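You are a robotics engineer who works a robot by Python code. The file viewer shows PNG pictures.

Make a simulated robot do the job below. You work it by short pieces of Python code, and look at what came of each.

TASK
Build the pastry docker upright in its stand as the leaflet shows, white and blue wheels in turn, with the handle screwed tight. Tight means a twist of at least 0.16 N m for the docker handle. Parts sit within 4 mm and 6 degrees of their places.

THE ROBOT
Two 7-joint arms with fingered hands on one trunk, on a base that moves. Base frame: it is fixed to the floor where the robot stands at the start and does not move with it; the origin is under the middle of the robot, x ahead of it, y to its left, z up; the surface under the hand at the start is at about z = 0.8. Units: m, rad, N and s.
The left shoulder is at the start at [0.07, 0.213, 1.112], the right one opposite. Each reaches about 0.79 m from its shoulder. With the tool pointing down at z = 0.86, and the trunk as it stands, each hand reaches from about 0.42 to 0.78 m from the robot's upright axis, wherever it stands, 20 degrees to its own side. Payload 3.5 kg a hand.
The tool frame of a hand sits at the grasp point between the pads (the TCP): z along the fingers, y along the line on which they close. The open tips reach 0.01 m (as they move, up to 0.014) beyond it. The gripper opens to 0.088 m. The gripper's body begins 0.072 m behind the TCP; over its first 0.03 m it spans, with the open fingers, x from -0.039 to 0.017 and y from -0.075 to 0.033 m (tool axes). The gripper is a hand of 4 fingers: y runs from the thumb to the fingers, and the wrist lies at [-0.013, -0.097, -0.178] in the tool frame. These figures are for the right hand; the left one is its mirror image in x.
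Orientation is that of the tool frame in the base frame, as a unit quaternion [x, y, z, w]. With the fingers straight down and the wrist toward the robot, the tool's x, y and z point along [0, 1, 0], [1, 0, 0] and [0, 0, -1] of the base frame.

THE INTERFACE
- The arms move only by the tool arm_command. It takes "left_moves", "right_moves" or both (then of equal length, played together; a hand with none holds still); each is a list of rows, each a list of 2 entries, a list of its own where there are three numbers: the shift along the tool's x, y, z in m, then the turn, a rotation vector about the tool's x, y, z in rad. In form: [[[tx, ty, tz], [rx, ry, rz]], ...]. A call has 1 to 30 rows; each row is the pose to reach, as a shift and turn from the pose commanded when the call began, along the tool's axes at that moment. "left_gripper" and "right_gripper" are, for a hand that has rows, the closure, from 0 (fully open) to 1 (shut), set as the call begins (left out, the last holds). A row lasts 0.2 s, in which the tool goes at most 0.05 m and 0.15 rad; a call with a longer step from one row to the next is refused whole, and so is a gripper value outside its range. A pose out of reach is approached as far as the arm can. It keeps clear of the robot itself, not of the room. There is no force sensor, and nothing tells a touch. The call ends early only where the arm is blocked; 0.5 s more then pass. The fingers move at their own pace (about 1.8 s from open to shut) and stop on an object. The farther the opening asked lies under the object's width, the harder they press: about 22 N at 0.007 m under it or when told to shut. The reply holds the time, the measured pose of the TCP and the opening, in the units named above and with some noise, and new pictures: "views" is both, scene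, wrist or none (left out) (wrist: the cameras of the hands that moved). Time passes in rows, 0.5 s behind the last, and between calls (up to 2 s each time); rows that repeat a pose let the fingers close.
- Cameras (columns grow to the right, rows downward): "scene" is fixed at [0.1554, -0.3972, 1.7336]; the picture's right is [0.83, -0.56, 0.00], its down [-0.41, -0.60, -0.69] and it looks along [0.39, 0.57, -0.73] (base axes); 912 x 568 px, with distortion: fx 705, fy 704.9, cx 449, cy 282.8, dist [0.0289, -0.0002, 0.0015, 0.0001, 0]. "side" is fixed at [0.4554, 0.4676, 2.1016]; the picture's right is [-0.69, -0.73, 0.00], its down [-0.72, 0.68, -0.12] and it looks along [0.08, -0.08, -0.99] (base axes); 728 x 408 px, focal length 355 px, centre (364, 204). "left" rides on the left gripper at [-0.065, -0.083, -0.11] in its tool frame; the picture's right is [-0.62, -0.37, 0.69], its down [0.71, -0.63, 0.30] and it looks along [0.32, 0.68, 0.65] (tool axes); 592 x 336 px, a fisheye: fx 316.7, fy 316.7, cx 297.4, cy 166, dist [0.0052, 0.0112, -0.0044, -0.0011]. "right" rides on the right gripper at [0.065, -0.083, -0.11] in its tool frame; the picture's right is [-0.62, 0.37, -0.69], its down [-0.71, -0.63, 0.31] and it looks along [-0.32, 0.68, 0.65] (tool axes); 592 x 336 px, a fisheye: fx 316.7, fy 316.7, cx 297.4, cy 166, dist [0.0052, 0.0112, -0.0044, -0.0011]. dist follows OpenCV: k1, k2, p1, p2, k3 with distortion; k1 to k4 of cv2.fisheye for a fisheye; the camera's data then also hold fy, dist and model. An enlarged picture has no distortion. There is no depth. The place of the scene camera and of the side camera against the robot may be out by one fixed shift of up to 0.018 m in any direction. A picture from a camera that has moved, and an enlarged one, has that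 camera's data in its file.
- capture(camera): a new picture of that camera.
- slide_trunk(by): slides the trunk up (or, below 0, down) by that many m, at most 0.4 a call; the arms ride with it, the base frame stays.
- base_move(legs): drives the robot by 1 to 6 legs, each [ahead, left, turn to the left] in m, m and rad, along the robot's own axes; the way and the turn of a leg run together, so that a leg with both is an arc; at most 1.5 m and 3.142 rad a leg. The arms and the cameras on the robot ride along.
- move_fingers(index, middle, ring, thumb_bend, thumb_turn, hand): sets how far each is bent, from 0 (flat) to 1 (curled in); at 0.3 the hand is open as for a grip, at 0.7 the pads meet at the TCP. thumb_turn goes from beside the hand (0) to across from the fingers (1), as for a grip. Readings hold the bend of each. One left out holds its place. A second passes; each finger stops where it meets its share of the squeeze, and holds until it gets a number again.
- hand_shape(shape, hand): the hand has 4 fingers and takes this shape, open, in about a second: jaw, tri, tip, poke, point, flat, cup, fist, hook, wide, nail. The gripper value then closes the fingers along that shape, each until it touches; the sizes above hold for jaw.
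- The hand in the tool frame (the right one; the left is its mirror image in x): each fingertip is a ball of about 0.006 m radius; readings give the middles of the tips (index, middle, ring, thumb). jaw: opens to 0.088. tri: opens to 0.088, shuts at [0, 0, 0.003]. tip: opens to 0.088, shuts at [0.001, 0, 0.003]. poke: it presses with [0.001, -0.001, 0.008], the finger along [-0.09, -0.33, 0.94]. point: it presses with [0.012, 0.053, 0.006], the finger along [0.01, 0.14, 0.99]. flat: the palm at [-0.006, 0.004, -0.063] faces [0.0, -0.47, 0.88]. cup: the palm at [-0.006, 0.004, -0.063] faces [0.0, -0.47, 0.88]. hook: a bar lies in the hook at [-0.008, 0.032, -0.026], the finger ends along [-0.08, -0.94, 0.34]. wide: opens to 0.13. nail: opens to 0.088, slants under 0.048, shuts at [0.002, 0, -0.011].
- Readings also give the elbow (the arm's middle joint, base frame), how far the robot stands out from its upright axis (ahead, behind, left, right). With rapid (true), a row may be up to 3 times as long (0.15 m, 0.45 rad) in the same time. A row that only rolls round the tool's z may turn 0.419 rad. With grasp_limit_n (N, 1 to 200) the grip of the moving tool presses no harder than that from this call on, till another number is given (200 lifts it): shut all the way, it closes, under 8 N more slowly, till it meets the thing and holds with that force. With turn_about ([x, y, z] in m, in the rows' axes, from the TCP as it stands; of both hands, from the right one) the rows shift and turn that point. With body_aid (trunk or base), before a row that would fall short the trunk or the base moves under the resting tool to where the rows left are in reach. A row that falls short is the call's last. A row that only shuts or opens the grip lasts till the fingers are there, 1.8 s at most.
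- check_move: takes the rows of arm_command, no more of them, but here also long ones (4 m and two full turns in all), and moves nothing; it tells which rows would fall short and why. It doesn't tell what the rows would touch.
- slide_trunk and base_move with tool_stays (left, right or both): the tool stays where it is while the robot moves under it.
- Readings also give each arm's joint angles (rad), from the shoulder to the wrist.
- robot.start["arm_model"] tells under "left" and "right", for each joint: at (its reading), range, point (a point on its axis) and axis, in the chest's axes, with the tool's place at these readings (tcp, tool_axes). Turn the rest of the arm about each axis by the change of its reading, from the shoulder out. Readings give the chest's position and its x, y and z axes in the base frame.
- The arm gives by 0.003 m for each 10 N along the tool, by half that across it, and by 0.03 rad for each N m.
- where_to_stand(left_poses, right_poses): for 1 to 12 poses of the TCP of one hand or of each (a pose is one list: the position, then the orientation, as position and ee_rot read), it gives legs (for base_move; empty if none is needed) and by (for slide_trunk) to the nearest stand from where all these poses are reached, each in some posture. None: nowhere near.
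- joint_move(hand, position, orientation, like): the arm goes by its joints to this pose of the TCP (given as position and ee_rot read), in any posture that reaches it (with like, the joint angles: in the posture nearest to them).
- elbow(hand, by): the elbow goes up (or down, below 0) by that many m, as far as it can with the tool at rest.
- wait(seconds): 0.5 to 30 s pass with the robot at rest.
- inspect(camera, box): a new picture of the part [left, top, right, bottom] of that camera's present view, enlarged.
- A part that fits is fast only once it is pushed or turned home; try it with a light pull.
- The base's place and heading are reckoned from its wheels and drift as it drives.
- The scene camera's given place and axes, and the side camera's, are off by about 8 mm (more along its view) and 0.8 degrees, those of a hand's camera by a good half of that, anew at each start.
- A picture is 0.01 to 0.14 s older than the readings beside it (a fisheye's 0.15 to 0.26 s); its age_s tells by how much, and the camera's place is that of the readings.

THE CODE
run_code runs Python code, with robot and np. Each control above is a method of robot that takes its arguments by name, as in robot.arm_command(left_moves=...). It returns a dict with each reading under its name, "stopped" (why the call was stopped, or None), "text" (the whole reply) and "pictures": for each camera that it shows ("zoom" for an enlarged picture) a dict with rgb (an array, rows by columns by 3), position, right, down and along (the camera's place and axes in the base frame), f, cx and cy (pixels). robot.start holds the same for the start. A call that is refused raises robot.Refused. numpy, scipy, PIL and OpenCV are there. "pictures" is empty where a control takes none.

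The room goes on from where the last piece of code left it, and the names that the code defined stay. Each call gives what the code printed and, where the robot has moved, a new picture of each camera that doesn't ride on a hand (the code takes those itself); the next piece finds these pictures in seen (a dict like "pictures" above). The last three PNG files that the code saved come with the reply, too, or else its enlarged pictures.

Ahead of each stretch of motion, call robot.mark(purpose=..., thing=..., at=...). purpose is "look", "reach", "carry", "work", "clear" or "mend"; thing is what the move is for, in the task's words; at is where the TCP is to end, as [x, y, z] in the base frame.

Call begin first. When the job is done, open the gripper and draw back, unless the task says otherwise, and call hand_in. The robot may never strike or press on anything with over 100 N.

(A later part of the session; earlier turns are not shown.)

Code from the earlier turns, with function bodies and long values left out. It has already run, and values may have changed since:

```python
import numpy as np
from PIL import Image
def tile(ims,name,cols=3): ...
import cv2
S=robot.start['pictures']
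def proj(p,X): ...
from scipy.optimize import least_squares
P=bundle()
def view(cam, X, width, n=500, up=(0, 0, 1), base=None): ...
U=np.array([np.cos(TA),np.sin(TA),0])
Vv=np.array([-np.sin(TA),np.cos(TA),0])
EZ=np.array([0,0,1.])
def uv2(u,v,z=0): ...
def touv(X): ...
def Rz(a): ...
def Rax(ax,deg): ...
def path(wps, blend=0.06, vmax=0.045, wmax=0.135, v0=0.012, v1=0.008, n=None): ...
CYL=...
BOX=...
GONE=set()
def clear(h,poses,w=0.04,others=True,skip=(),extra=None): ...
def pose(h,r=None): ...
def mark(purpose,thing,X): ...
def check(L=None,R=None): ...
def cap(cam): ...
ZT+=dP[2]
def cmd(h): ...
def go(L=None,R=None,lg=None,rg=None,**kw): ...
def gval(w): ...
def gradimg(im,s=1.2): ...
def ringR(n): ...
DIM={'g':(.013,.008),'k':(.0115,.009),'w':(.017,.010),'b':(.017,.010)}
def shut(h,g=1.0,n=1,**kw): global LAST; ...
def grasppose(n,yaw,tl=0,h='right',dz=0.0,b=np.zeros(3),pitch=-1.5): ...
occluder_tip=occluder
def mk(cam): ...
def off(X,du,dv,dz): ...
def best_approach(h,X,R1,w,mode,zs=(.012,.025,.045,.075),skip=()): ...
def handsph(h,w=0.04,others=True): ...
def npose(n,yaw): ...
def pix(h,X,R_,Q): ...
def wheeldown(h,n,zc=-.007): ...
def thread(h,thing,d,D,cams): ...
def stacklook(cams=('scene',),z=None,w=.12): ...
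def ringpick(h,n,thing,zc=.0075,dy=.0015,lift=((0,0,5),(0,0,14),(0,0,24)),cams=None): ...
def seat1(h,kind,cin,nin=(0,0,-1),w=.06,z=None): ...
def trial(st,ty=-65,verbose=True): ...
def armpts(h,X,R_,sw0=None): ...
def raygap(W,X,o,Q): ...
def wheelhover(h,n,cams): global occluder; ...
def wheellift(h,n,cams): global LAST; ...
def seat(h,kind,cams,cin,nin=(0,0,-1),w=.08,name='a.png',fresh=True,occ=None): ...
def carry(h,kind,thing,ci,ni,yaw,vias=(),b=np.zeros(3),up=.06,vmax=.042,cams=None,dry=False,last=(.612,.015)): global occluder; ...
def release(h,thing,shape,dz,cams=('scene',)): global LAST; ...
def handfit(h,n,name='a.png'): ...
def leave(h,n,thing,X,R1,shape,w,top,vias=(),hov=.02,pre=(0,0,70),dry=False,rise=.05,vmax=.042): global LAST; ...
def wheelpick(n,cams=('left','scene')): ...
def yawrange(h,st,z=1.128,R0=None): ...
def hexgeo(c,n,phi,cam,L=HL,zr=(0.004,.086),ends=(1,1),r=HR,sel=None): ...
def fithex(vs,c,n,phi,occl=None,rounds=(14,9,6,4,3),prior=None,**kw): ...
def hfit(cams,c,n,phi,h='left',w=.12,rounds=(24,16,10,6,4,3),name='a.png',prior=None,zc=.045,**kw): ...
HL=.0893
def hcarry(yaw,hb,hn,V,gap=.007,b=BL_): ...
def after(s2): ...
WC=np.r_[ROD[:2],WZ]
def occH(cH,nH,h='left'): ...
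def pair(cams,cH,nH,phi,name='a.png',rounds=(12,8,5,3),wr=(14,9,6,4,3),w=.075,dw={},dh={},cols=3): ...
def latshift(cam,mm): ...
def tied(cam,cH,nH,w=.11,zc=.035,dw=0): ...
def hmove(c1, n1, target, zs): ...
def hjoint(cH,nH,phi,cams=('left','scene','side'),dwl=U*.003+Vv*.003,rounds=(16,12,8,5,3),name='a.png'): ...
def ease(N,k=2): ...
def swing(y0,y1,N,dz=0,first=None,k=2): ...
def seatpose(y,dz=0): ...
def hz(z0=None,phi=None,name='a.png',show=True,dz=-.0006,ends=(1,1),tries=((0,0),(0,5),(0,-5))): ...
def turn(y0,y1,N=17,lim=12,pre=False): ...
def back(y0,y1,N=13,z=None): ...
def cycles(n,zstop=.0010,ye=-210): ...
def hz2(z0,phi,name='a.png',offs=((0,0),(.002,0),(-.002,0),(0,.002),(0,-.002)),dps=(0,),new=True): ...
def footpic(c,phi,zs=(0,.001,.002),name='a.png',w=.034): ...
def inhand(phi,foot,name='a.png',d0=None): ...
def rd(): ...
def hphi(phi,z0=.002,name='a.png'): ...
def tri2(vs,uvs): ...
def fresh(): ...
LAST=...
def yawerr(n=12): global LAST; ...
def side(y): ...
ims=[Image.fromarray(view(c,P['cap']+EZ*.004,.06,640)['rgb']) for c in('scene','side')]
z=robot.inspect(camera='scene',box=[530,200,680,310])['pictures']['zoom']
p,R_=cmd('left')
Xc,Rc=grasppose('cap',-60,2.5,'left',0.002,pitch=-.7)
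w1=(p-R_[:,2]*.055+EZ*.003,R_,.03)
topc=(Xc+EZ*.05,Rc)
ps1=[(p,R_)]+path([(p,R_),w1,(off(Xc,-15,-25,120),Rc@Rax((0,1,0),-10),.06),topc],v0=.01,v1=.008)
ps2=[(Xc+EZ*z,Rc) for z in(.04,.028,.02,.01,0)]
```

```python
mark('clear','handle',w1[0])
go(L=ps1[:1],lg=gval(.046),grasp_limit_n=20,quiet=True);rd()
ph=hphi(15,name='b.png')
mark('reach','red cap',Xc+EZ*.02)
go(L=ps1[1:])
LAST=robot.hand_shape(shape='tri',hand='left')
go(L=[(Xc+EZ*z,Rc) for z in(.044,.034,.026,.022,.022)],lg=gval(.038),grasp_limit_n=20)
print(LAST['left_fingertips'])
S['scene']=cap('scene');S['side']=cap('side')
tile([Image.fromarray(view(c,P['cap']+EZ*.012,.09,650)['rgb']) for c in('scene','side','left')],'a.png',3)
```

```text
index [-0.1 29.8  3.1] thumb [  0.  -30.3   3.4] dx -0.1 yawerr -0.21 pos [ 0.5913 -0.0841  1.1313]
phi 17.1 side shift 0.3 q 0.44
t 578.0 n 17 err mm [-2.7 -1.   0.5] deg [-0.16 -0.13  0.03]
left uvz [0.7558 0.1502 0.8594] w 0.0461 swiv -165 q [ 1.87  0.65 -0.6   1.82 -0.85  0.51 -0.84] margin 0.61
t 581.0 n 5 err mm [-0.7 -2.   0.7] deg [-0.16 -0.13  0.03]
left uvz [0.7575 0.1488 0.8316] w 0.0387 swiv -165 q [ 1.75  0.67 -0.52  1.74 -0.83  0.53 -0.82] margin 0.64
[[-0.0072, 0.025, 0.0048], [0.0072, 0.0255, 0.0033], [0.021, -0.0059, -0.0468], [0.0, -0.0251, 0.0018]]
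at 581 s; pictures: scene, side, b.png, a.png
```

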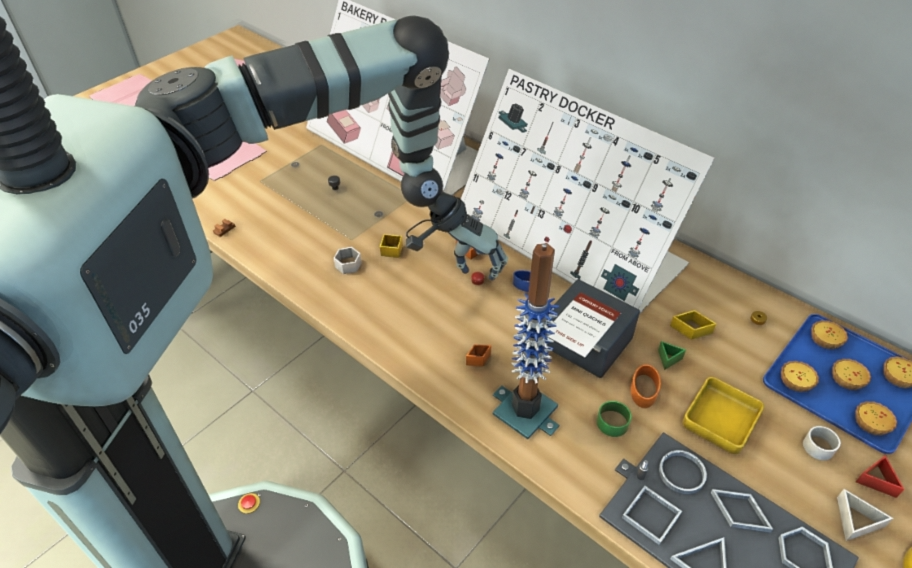

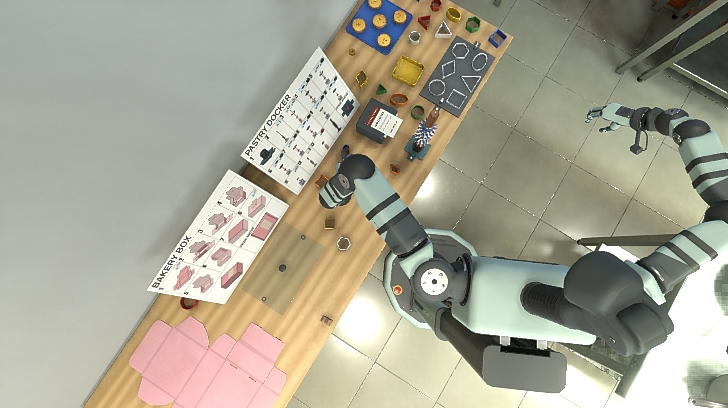

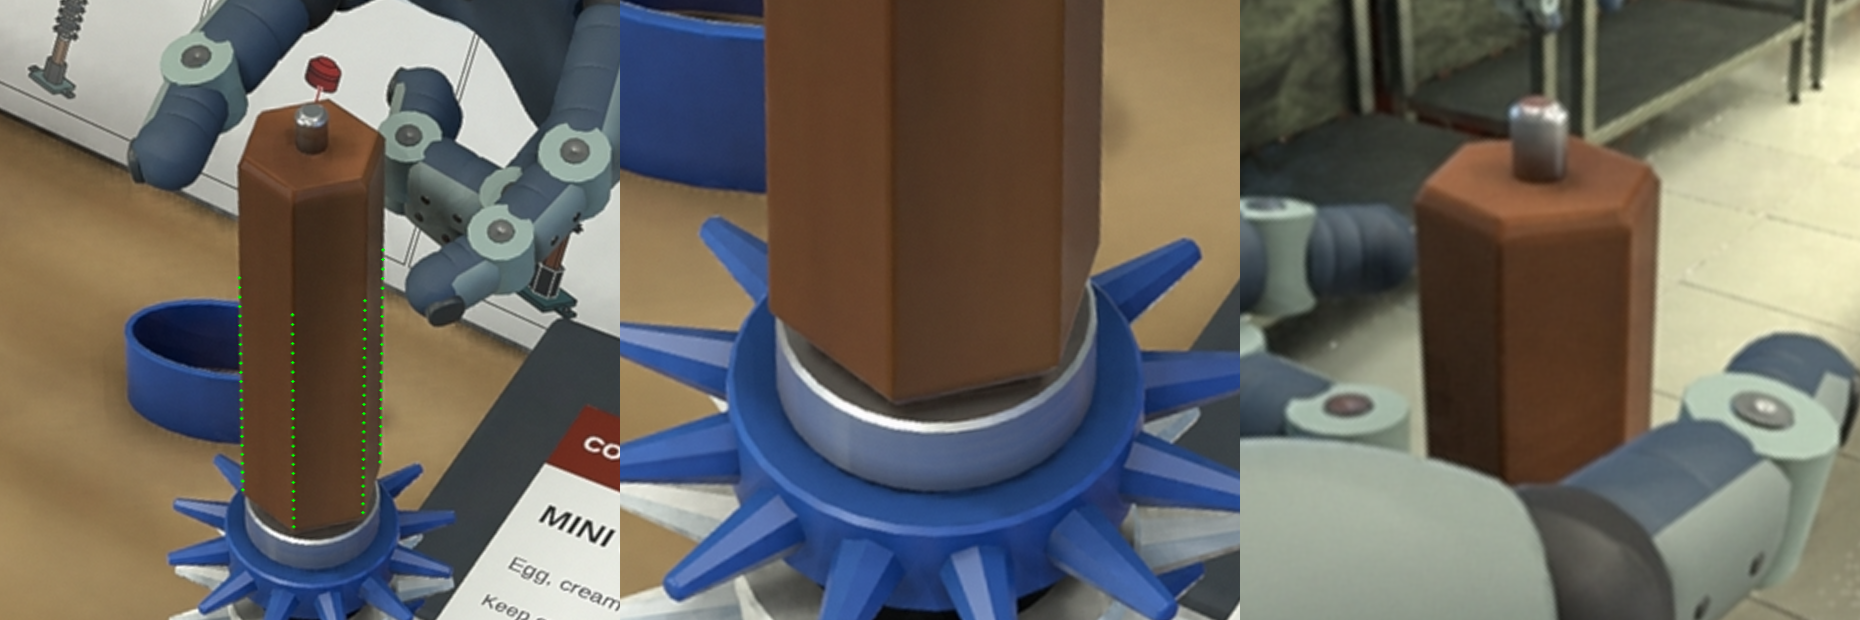

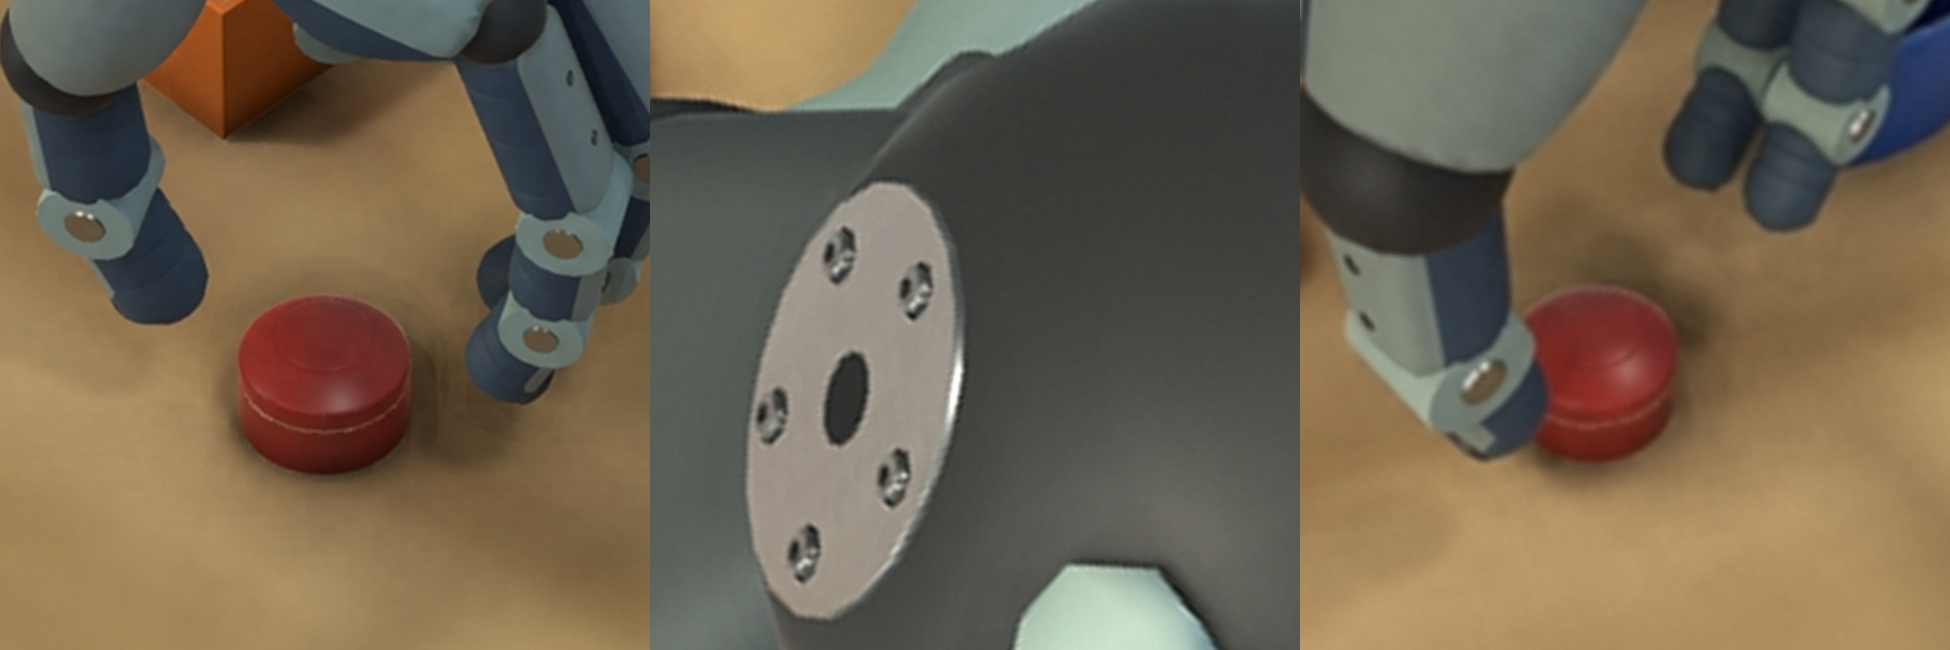

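```python
def capgeo(c,n,cam,sel=None):
    M=ringR(n);d=cam-c;d=d-n*(d@n);a0=np.arctan2(d@M[:,1],d@M[:,0]) if sel is None else sel
    cir=lambda a,z,r=.012:c+n*z+r*(np.outer(np.cos(a0+a),M[:,0])+np.outer(np.sin(a0+a),M[:,1]))
    E=[];A=np.radians(np.arange(-80,81,5));B=np.radians(np.arange(100,261,5))
    E.append((cir(A,.0002),np.gradient(cir(A,0),axis=0)))
    E.append((cir(A,.0086),np.gradient(cir(A,0),axis=0)))
    E.append((cir(B,.0112),np.gradient(cir(B,0),axis=0)))
    return E,a0
def fitcap(vs,c,n,ocs,rounds=(20,12,8,5,3),prior=None,use=(0,2)):
    c=np.array(c,float);n=np.array(n,float);G_=[gradimg(v['rgb']) for v in vs]
    for rad in rounds:
        data=[]
        for v,g,oc in zip(vs,G_,ocs):
            E,sel=capgeo(c,n,v['position']);dd=[]
            red=(g[...,0]-g[...,1]*1.6).astype(np.float32)
            for i in use:
                X,T=E[i];uv=proj(v,X);t=proj(v,X+T*.01)-uv;t/=np.linalg.norm(t,axis=1,keepdims=True);nn=np.c_[t[:,1],-t[:,0]]
                nn*=np.sign(((uv-proj(v,c+n*.006))*nn).sum(1))[:,None]
                ok=np.ones(len(X),bool) if oc is None else ~oc(v,X)
                s=np.arange(-rad-2,rad+2.01,.5);pts=uv[:,None]+s[None,:,None]*nn[:,None]
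                pr=cv2.remap(g,pts[...,0].astype(np.float32),pts[...,1].astype(np.float32),cv2.INTER_LINEAR)
                rr=(pr[...,0]-pr[...,1])/(pr[...,0]+pr[...,1]+10);d=rr[:,:-8]-rr[:,8:];s2=s[4:-4]
                k=(d*np.exp(-.5*(s2/rad)**2)).argmax(1);ok&=d[np.arange(len(k)),k]>.04
                dd.append((i,ok,uv+s2[k][:,None]*nn,nn))
            data.append((v,sel,dd))
        M=ringR(n)
        def res(x):
            cc=c+x[:3];nv=n+M[:,0]*x[3]+M[:,1]*x[4];nv/=np.linalg.norm(nv);r=[]
            for v,sel,dd in data:
                E,_=capgeo(cc,nv,v['position'])
                for i,ok,q,nn in dd: r.append((((proj(v,E[i][0])-q)*nn).sum(1))[ok])
            r.append(x[:3]/.01);r.append(x[3:]/.3)
            if prior is not None: r.append(prior(cc,nv))
            return np.concatenate(r)
        s_=least_squares(res,np.zeros(5),x_scale=[.001]*3+[.02]*2,loss='cauchy',f_scale=max(1.,rad/4));x=s_.x
        c=c+x[:3];n=n+M[:,0]*x[3]+M[:,1]*x[4];n/=np.linalg.norm(n)
    ims=[]
    for v,sel,dd in data:
        im=v['rgb'].copy();E,_=capgeo(c,n,v['position'])
        for i,ok,q,nn in dd:
            for u in proj(v,E[i][0])[ok]: cv2.circle(im,(int(u[0]*16),int(u[1]*16)),20,(0,255,0),-1,cv2.LINE_AA,4)
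        for u in proj(v,E[1][0]): cv2.circle(im,(int(u[0]*16),int(u[1]*16)),14,(0,255,255),-1,cv2.LINE_AA,4)
        ims.append(Image.fromarray(im))
    return c,n,ims,np.median(np.abs(s_.fun))
X0=np.r_[P['cap'][:2],ZT];p2,R2=pose('left');out=[];ims=[]
for cam in('scene','left'):
    v=view(cam,X0+EZ*.007,.05,600)
    c,n,im,q=fitcap([v],X0,EZ,[occluder_tip('left')],rounds=(40,28,18,10,6,4),prior=lambda a,b:np.r_[(b-EZ)/.002,(a[2]-ZT)/.00003]);ims+=im
    print(cam,touv(c),'in tool (at tip height)',(R2.T@(np.r_[c[:2],p2[2]]-p2)*1e3).round(1),'q %.2f'%q);out.append(c)
g=view('scene',p2,.08,600);im=g['rgb'].copy();T=np.array(LAST['left_fingertips'])
for i in(0,1,3):
    X=p2+R2@T[i];u=proj(g,X)[0];cv2.circle(im,(int(u[0]),int(u[1])),int(.006*g['f']/np.linalg.norm(X-g['position'])),(255,0,0),1)
tile(ims+[Image.fromarray(im)],'a.png',3)
```

```text
scene [0.7592 0.1508 0.7993] in tool (at tip height) [ 2.4 -0.9  0.1] q 0.07
left [0.7619 0.1543 0.7993] in tool (at tip height) [ 6.5 -2.6  0.2] q 0.05
at 581 s; pictures: a.png
```

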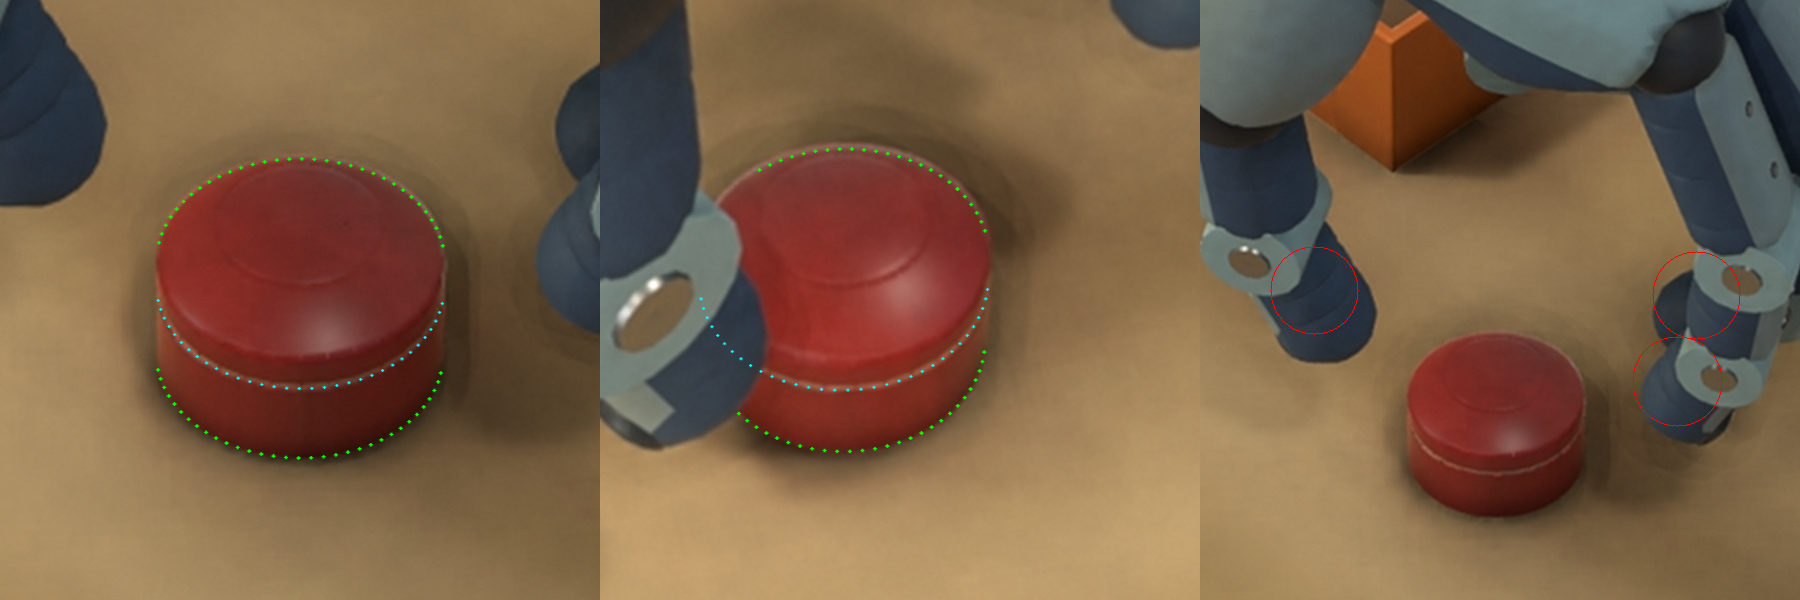

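```python
p,R_=cmd('left');d=R_@np.array([.0058,-.0028,0]);X1=np.r_[(p+d)[:2],ZT+.0098]
mark('reach','red cap',X1)
go(L=[(X1+EZ*.013,R_),(X1+EZ*.004,R_),(X1,R_)])
p2,R2=pose('left');T=np.array(LAST['left_fingertips']);print(T.tolist(),[(round((p2+R2@T[i])[2]-ZT,4)) for i in(0,1,3)])
S['scene']=cap('scene');ims=[]
for cam,c0 in(('scene',out[0]),('left',out[1])):
    v=view(cam,X0+EZ*.007,.07,700)
    c,n,im,q=fitcap([v],c0,EZ,[occluder_tip('left')],rounds=(20,14,10,6,4),prior=lambda a,b:np.r_[(b-EZ)/.002,(a[2]-ZT)/.00003]);ims+=im
    print(cam,touv(c),'in tool (at tip height)',(R2.T@(np.r_[c[:2],p2[2]]-p2)*1e3).round(1),'q %.2f'%q)
tile(ims,'a.png',2)
```

```text
t 582.0 n 3 err mm [-2.7 -1.9 -0.4] deg [-0.16 -0.13  0.03]
left uvz [0.7592 0.1546 0.8088] w 0.0383 swiv -165 q [ 1.66  0.7  -0.46  1.66 -0.82  0.54 -0.8 ] margin 0.64
[[-0.0072, 0.025, 0.0048], [0.0072, 0.0255, 0.0033], [0.021, -0.0059, -0.0468], [0.0004, -0.0267, 0.0018]] [np.float64(0.0047), np.float64(0.0069), np.float64(0.0072)]
scene [0.7591 0.1508 0.7993] in tool (at tip height) [-2.   3.3 -0. ] q 0.46
left [0.7619 0.1535 0.7993] in tool (at tip height) [1.8 2.3 0.1] q 0.45
at 582 s; pictures: scene, side, a.png
```

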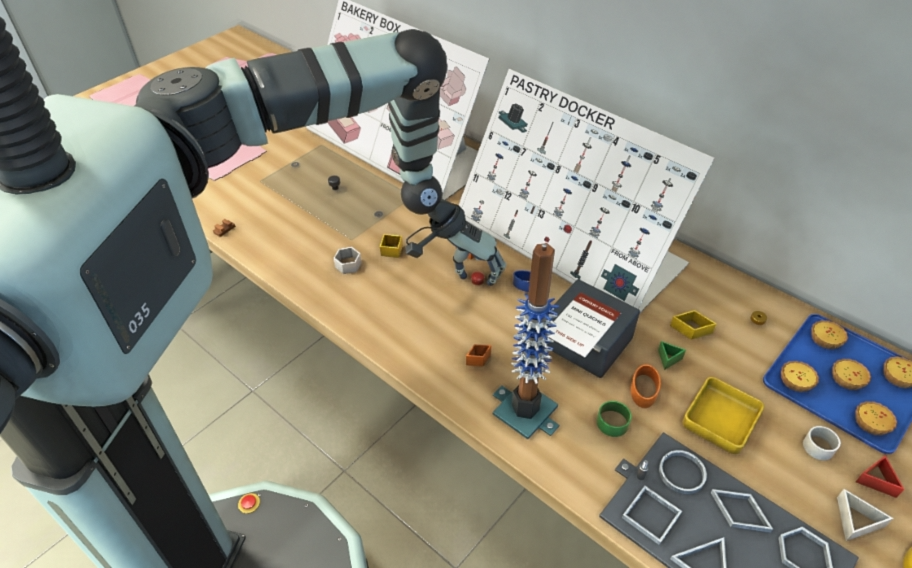

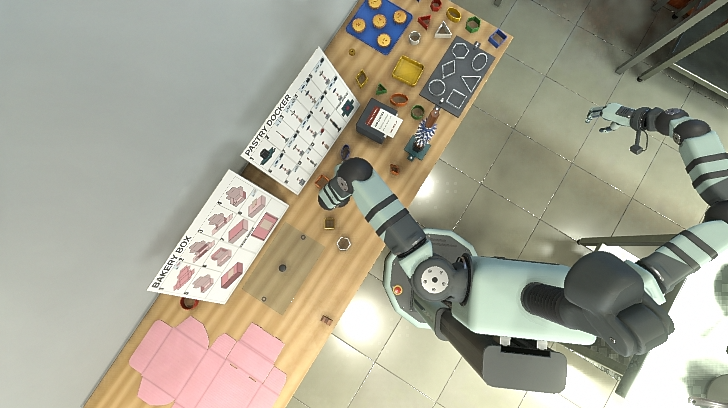

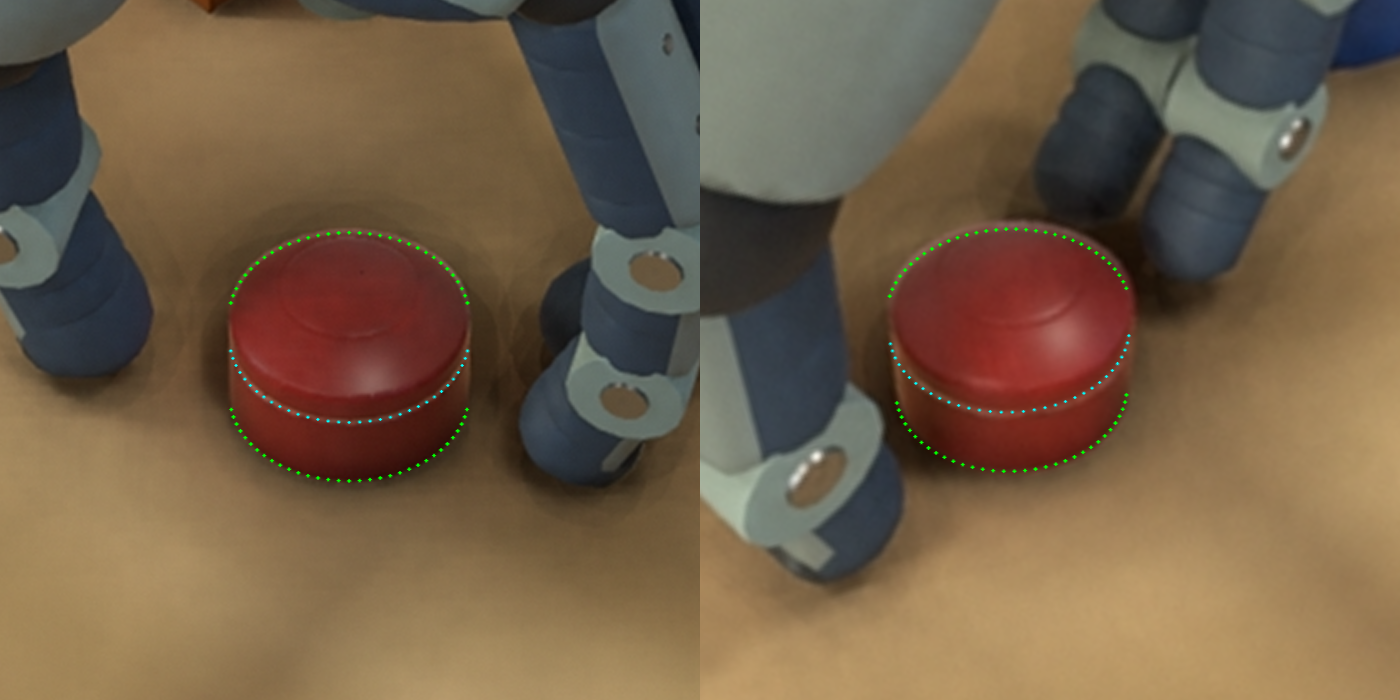

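```python
shut('left',1.0,3,grasp_limit_n=5);tp=np.array(LAST['left_fingertips']);s=(tp[0,1]+tp[1,1])/2-tp[3,1];print(tp.round(4).tolist(),'span %.1f'%(s*1e3))
S['scene']=cap('scene')
tile([Image.fromarray(view(c,X0+EZ*.007,.07,700)['rgb']) for c in('scene','left')],'a.png',2)
```

```text
t 583.1 w 0.0153 [[-0.0073, 0.013, 0.0044], [0.0003, -0.0201, 0.0028]] None z 0.012
[[-0.0073, 0.013, 0.0044], [0.0072, 0.0118, 0.0034], [0.021, -0.0059, -0.0468], [0.0003, -0.0201, 0.0028]] span 32.5
at 583 s; pictures: scene, side, a.png
```

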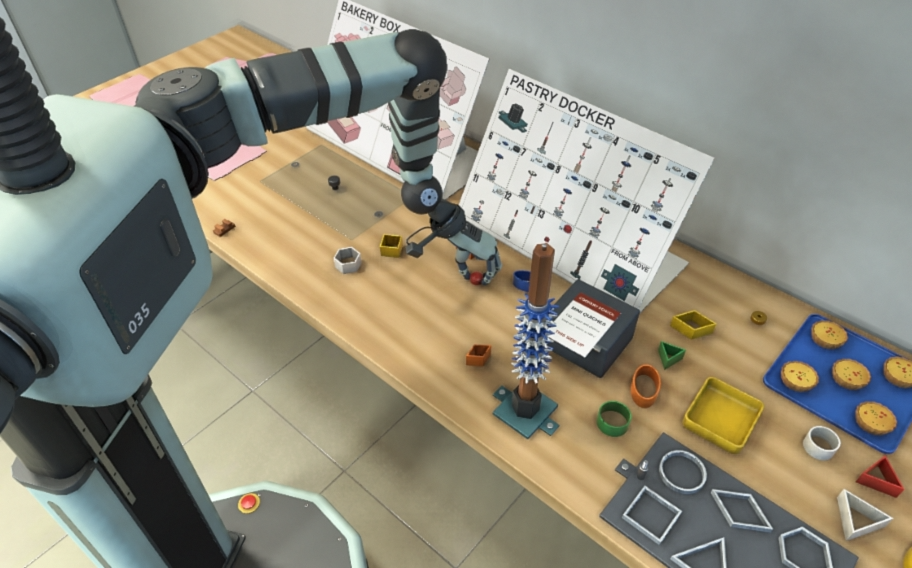

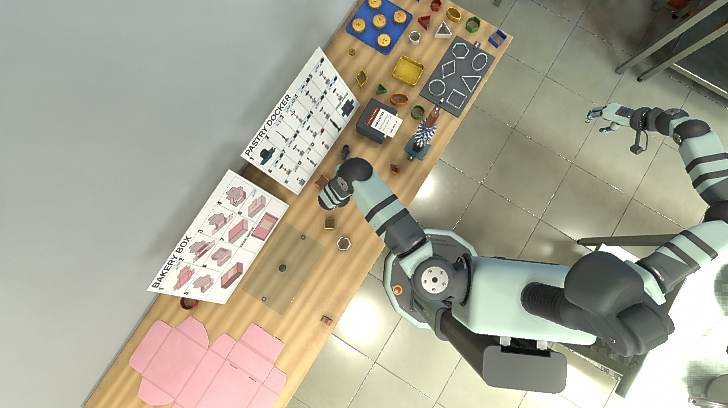

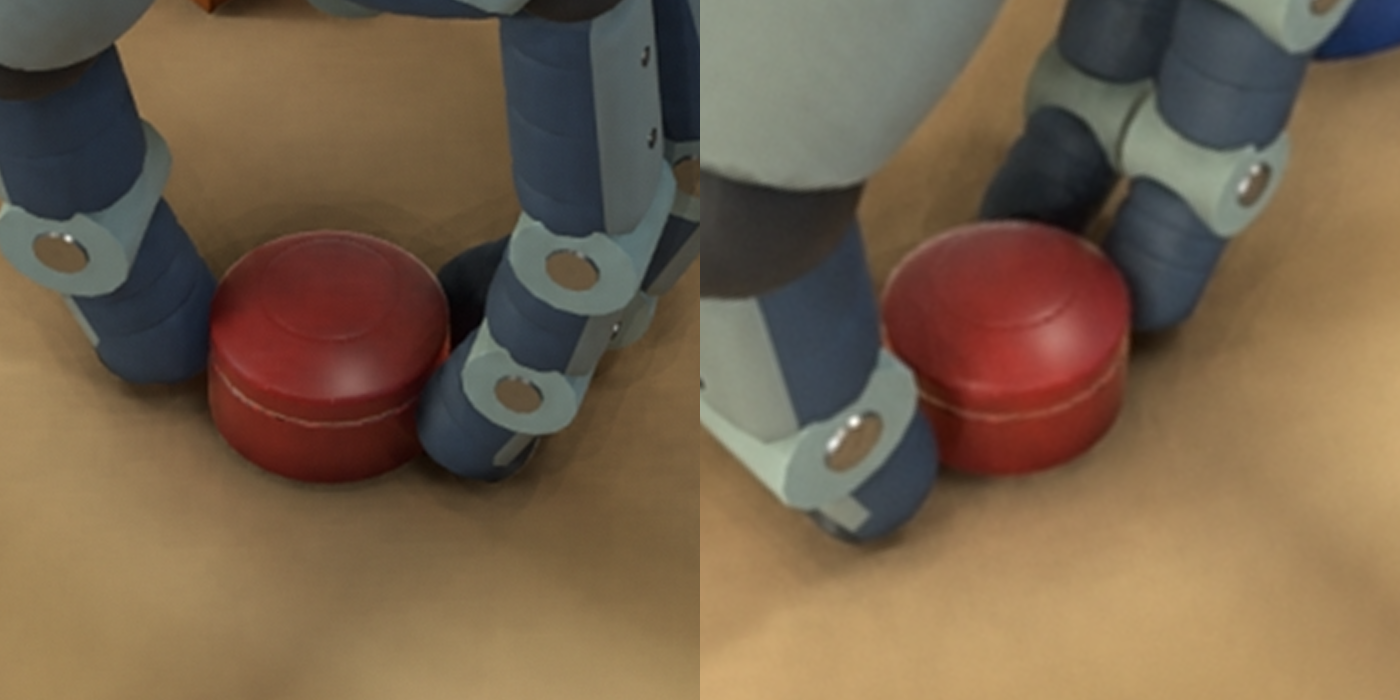

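```python
p2,R2=pose('left');v=view('left',X0+EZ*.007,.05,600)
c,n,im,q=fitcap([v],out[1],EZ,[occluder_tip('left')],rounds=(24,14,10,6,4),prior=lambda a,b:np.r_[(b-EZ)/.002,(a[2]-ZT)/.00003])
cin0=R2.T@(c-p2);nin0=R2.T@EZ;print('on bench, cap foot in tool',cin0*1e3,nin0,q)
mark('carry','red cap',X1+EZ*.03)
go(L=[(X1+EZ*z,R_) for z in(.006,.015,.028)])
print(LAST['left_fingertips']);GONE.add('cap') if isinstance(GONE,set) else GONE.append('cap')
p2,R2=pose('left');S['scene']=cap('scene');ims=im
for cam,dw in(('left',0),('scene',out[0]-out[1])):
    c0=p2+R2@cin0+dw;v=view(cam,c0+EZ*.007,.05,600)
    c,n,im,q=fitcap([v],c0,R2@nin0,[occluder_tip('left') if cam=='left' else None],rounds=(24,14,10,6,4),prior=lambda a,b:np.r_[(a-c0)@(v['position']-c0)/np.linalg.norm(v['position']-c0)/.0005,(b-EZ)/.05]);ims=ims+im
    print(cam,R2.T@(c-dw-p2)*1e3,np.degrees(touv(n)[:2]),q)
tile(ims,'a.png',3)
```

```text
on bench, cap foot in tool [ 0.8827  0.2974 12.0846] [ 0.0443  0.0184 -0.9988] 0.4630376263110916
t 584.3 n 3 err mm [-2.1 -1.2  0. ] deg [-0.12 -0.24 -0.08]
left uvz [0.76   0.1551 0.8372] w 0.0158 swiv -165 q [ 1.78  0.68 -0.55  1.74 -0.85  0.52 -0.83] margin 0.62
[[-0.0069, 0.0117, 0.0034], [0.0066, 0.0114, 0.0027], [0.0213, -0.0067, -0.0534], [0.0001, -0.0179, 0.0022]]
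left [ 0.9592  1.0506 10.1725] [-9.3158  2.3182] 0.37373374048494906
scene [ 2.2626 -2.1091 10.6468] [-2.0468 -3.4651] 0.37816243350072
at 584 s; pictures: scene, side, a.png
```

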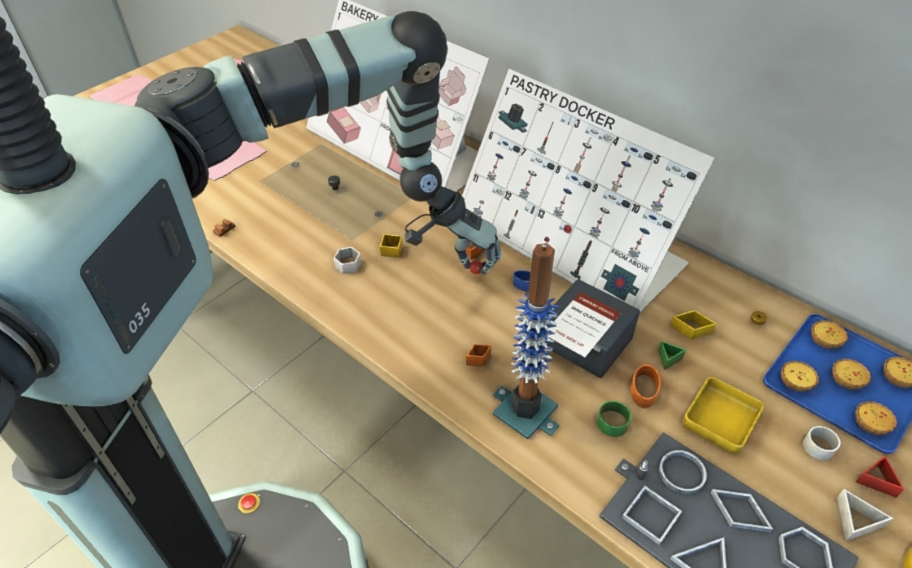

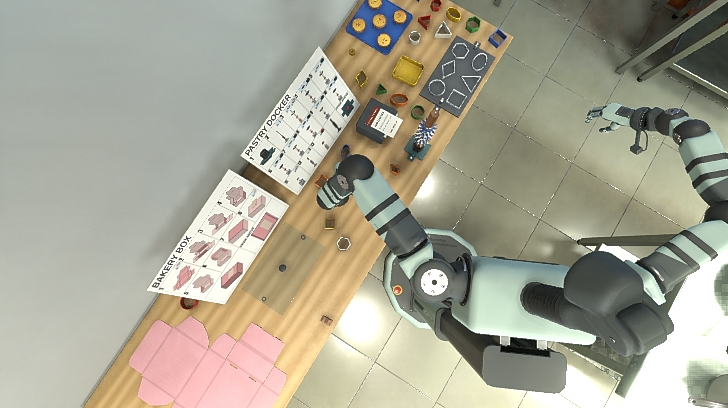

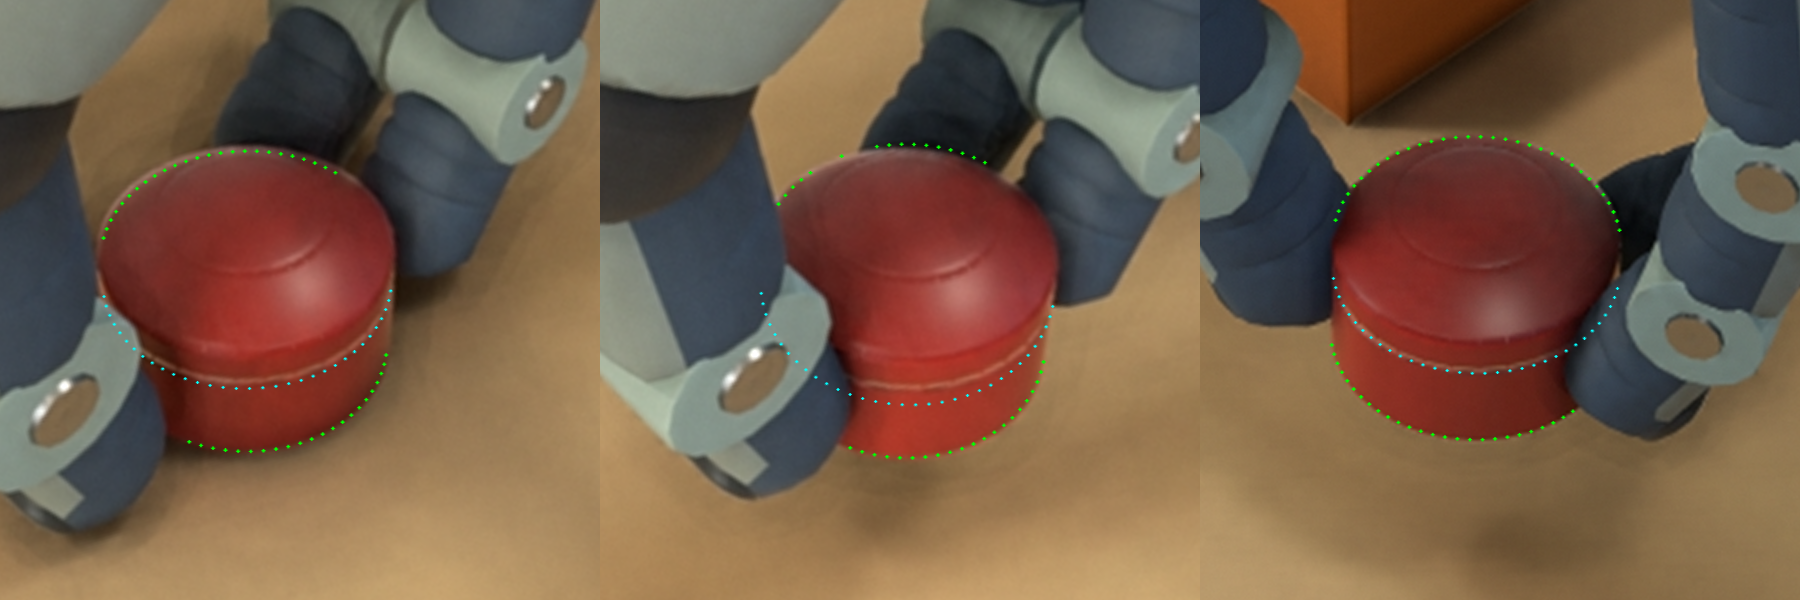

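```python
p,R_=cmd('left');Rh=Rz(np.radians(-20))@R_;Xh=uv2(.5925,-.0848,1.175)
ps=path([(p,R_),(uv2(.755,.12,1.03),R_,.08),(uv2(.62,-.05,1.205),Rh,.04),(Xh,Rh)],v0=.015,v1=.006,vmax=.042)
print(len(ps),check(L=ps),clear('left',ps,.024,'tri',extra=np.array([[0,0,.002,.015]])))
if check(L=ps)=='OK':
    mark('carry','red cap',Xh);go(L=ps);print(LAST['left_fingertips'])
    S['scene']=cap('scene');S['side']=cap('side');X=np.r_[WC[:2],1.155]
    tile([Image.fromarray(view(c,X,.075,650)['rgb']) for c in('scene','side','left')],'a.png',3)
```

```text
16 OK [(-2.0, 'top', 15, 40), (39.9, 'table', 0, 40), (41.9, 'orsq', 0, 40), (45.3, 'blueell', 0, 0)]
t 588.5 n 16 err mm [-3.  -0.9 -1. ] deg [ 0.06 -0.15 -0.19]
left uvz [ 0.5893 -0.0849  1.174 ] w 0.0153 swiv -161 q [ 2.74 -0.24 -0.44  2.02 -0.64 -0.11 -0.2 ] margin 0.16
[[-0.0069, 0.0117, 0.0034], [0.0066, 0.0114, 0.0027], [0.0207, -0.0043, -0.0534], [0.0001, -0.0179, 0.0022]]
at 589 s; pictures: scene, side, a.png
```

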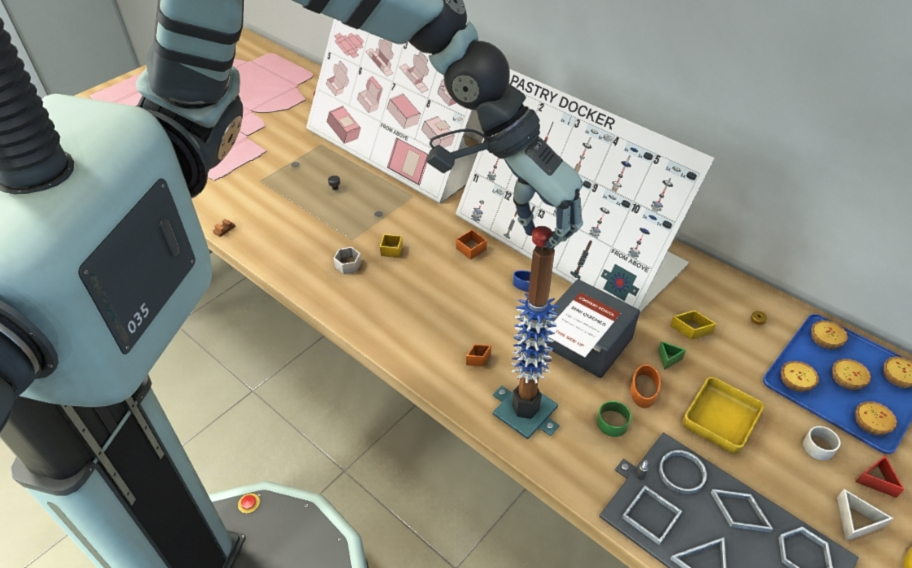

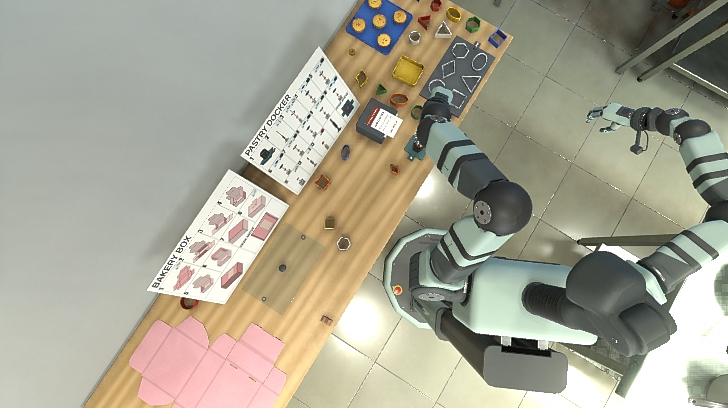

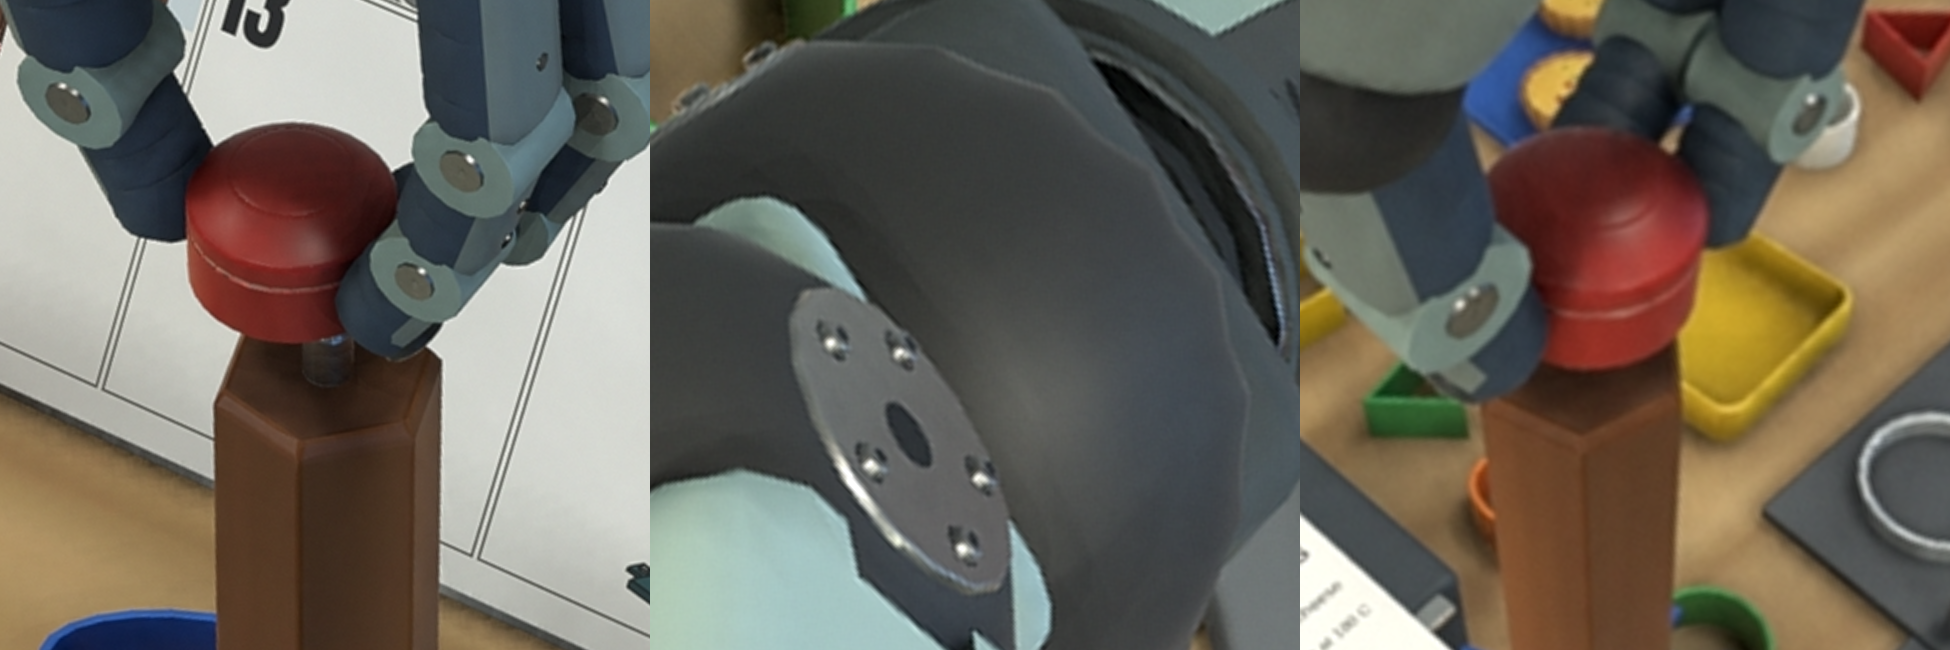

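```python
FOOT=.002;TOP=WC+EZ*(FOOT+HL)+U*.0002-Vv*.0002
def tieviews(zc=.012,w=.06,n=900):
    p2,R2=pose('left');S['scene']=cap('scene');vs=[];ims=[]
    for cam,dw in(('scene',0),('left',U*.001+Vv*.001)):
        v=view(cam,TOP+dw-EZ*.015,.085,800);best=None
        rt=np.cross(TOP-v['position'],EZ);rt/=np.linalg.norm(rt);al=np.cross(EZ,rt)
        for a in(-.002,0,.002):
          for b in((0,) if cam=='scene' else(-.003,0,.003)):
            c0=TOP-EZ*HL+dw+rt*a+al*b
            r=fithex([v],c0,EZ,np.radians(17),None,rounds=(16,10,6,4),ends=(0,1),zr=(.045,.086),prior=lambda a,b:np.r_[(b-EZ)/.002,(a[2]-c0[2])/.00003])
            cnt=int(((r[3][0][...,1]==255)&(r[3][0][...,0]<40)).sum());sc=cnt/(r[4]+.6)
            if best is None or sc>best[0]: best=(sc,r)
        r=best[1];t=r[0]+r[1]*HL;print(cam,'handle top off',(touv(t-TOP)*1e3).round(1),'phi %.1f q %.2f'%(np.degrees(r[2]),r[4]));ims.append(Image.fromarray(r[3][0]))
        v2=view(cam,t+EZ*zc,w,n);v2['position']=v2['position']+(TOP-t);vs.append(v2)
    tile(ims,'b.png',2);return vs
vs=tieviews(.02,.05,900)
def drawcap(vs,c,n,name='a.png'):
    ims=[]
    for v in vs:
        im=v['rgb'].copy();M=ringR(n);a=np.radians(np.arange(0,360,6))
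        for r_,z in((.012,.0002),(.012,.0086),(.012,.0112),(.0067,.0153)):
            X=c+n*z+r_*(np.outer(np.cos(a),M[:,0])+np.outer(np.sin(a),M[:,1]))
            keep=np.ones(len(a),bool) if z>.01 else (X-c-n*z)@(v['position']-c)>0
            for u in proj(v,X[keep]): cv2.circle(im,(int(u[0]*16),int(u[1]*16)),20,(0,255,0),-1,cv2.LINE_AA,4)
        for u in proj(v,TOP+np.outer(np.arange(0,.0081,.002),EZ)): cv2.circle(im,(int(u[0]),int(u[1])),3,(0,255,255),-1)
        ims.append(Image.fromarray(im))
    tile(ims,name,2)
c0=TOP+EZ*.0165+Vv*.003-U*.002
c,n,ims,q=fitcap(vs,c0,EZ,[None,occluder_tip('left')],rounds=(40,28,18,10,6,4),prior=lambda a,b:(b-EZ)/.05)
print('cap foot from handle top',touv(c-TOP)*1e3,np.degrees(touv(n)[:2]),q);drawcap(vs,c,n)
```

```text
scene handle top off [1.8 1.  0. ] phi 16.9 q 0.41
left handle top off [ 3.8  3.7 -0. ] phi 16.7 q 0.30
cap foot from handle top [-5.9568  1.0126 18.7646] [-4.446  -0.7576] 0.5650669963706542
at 589 s; pictures: b.png, a.png
```

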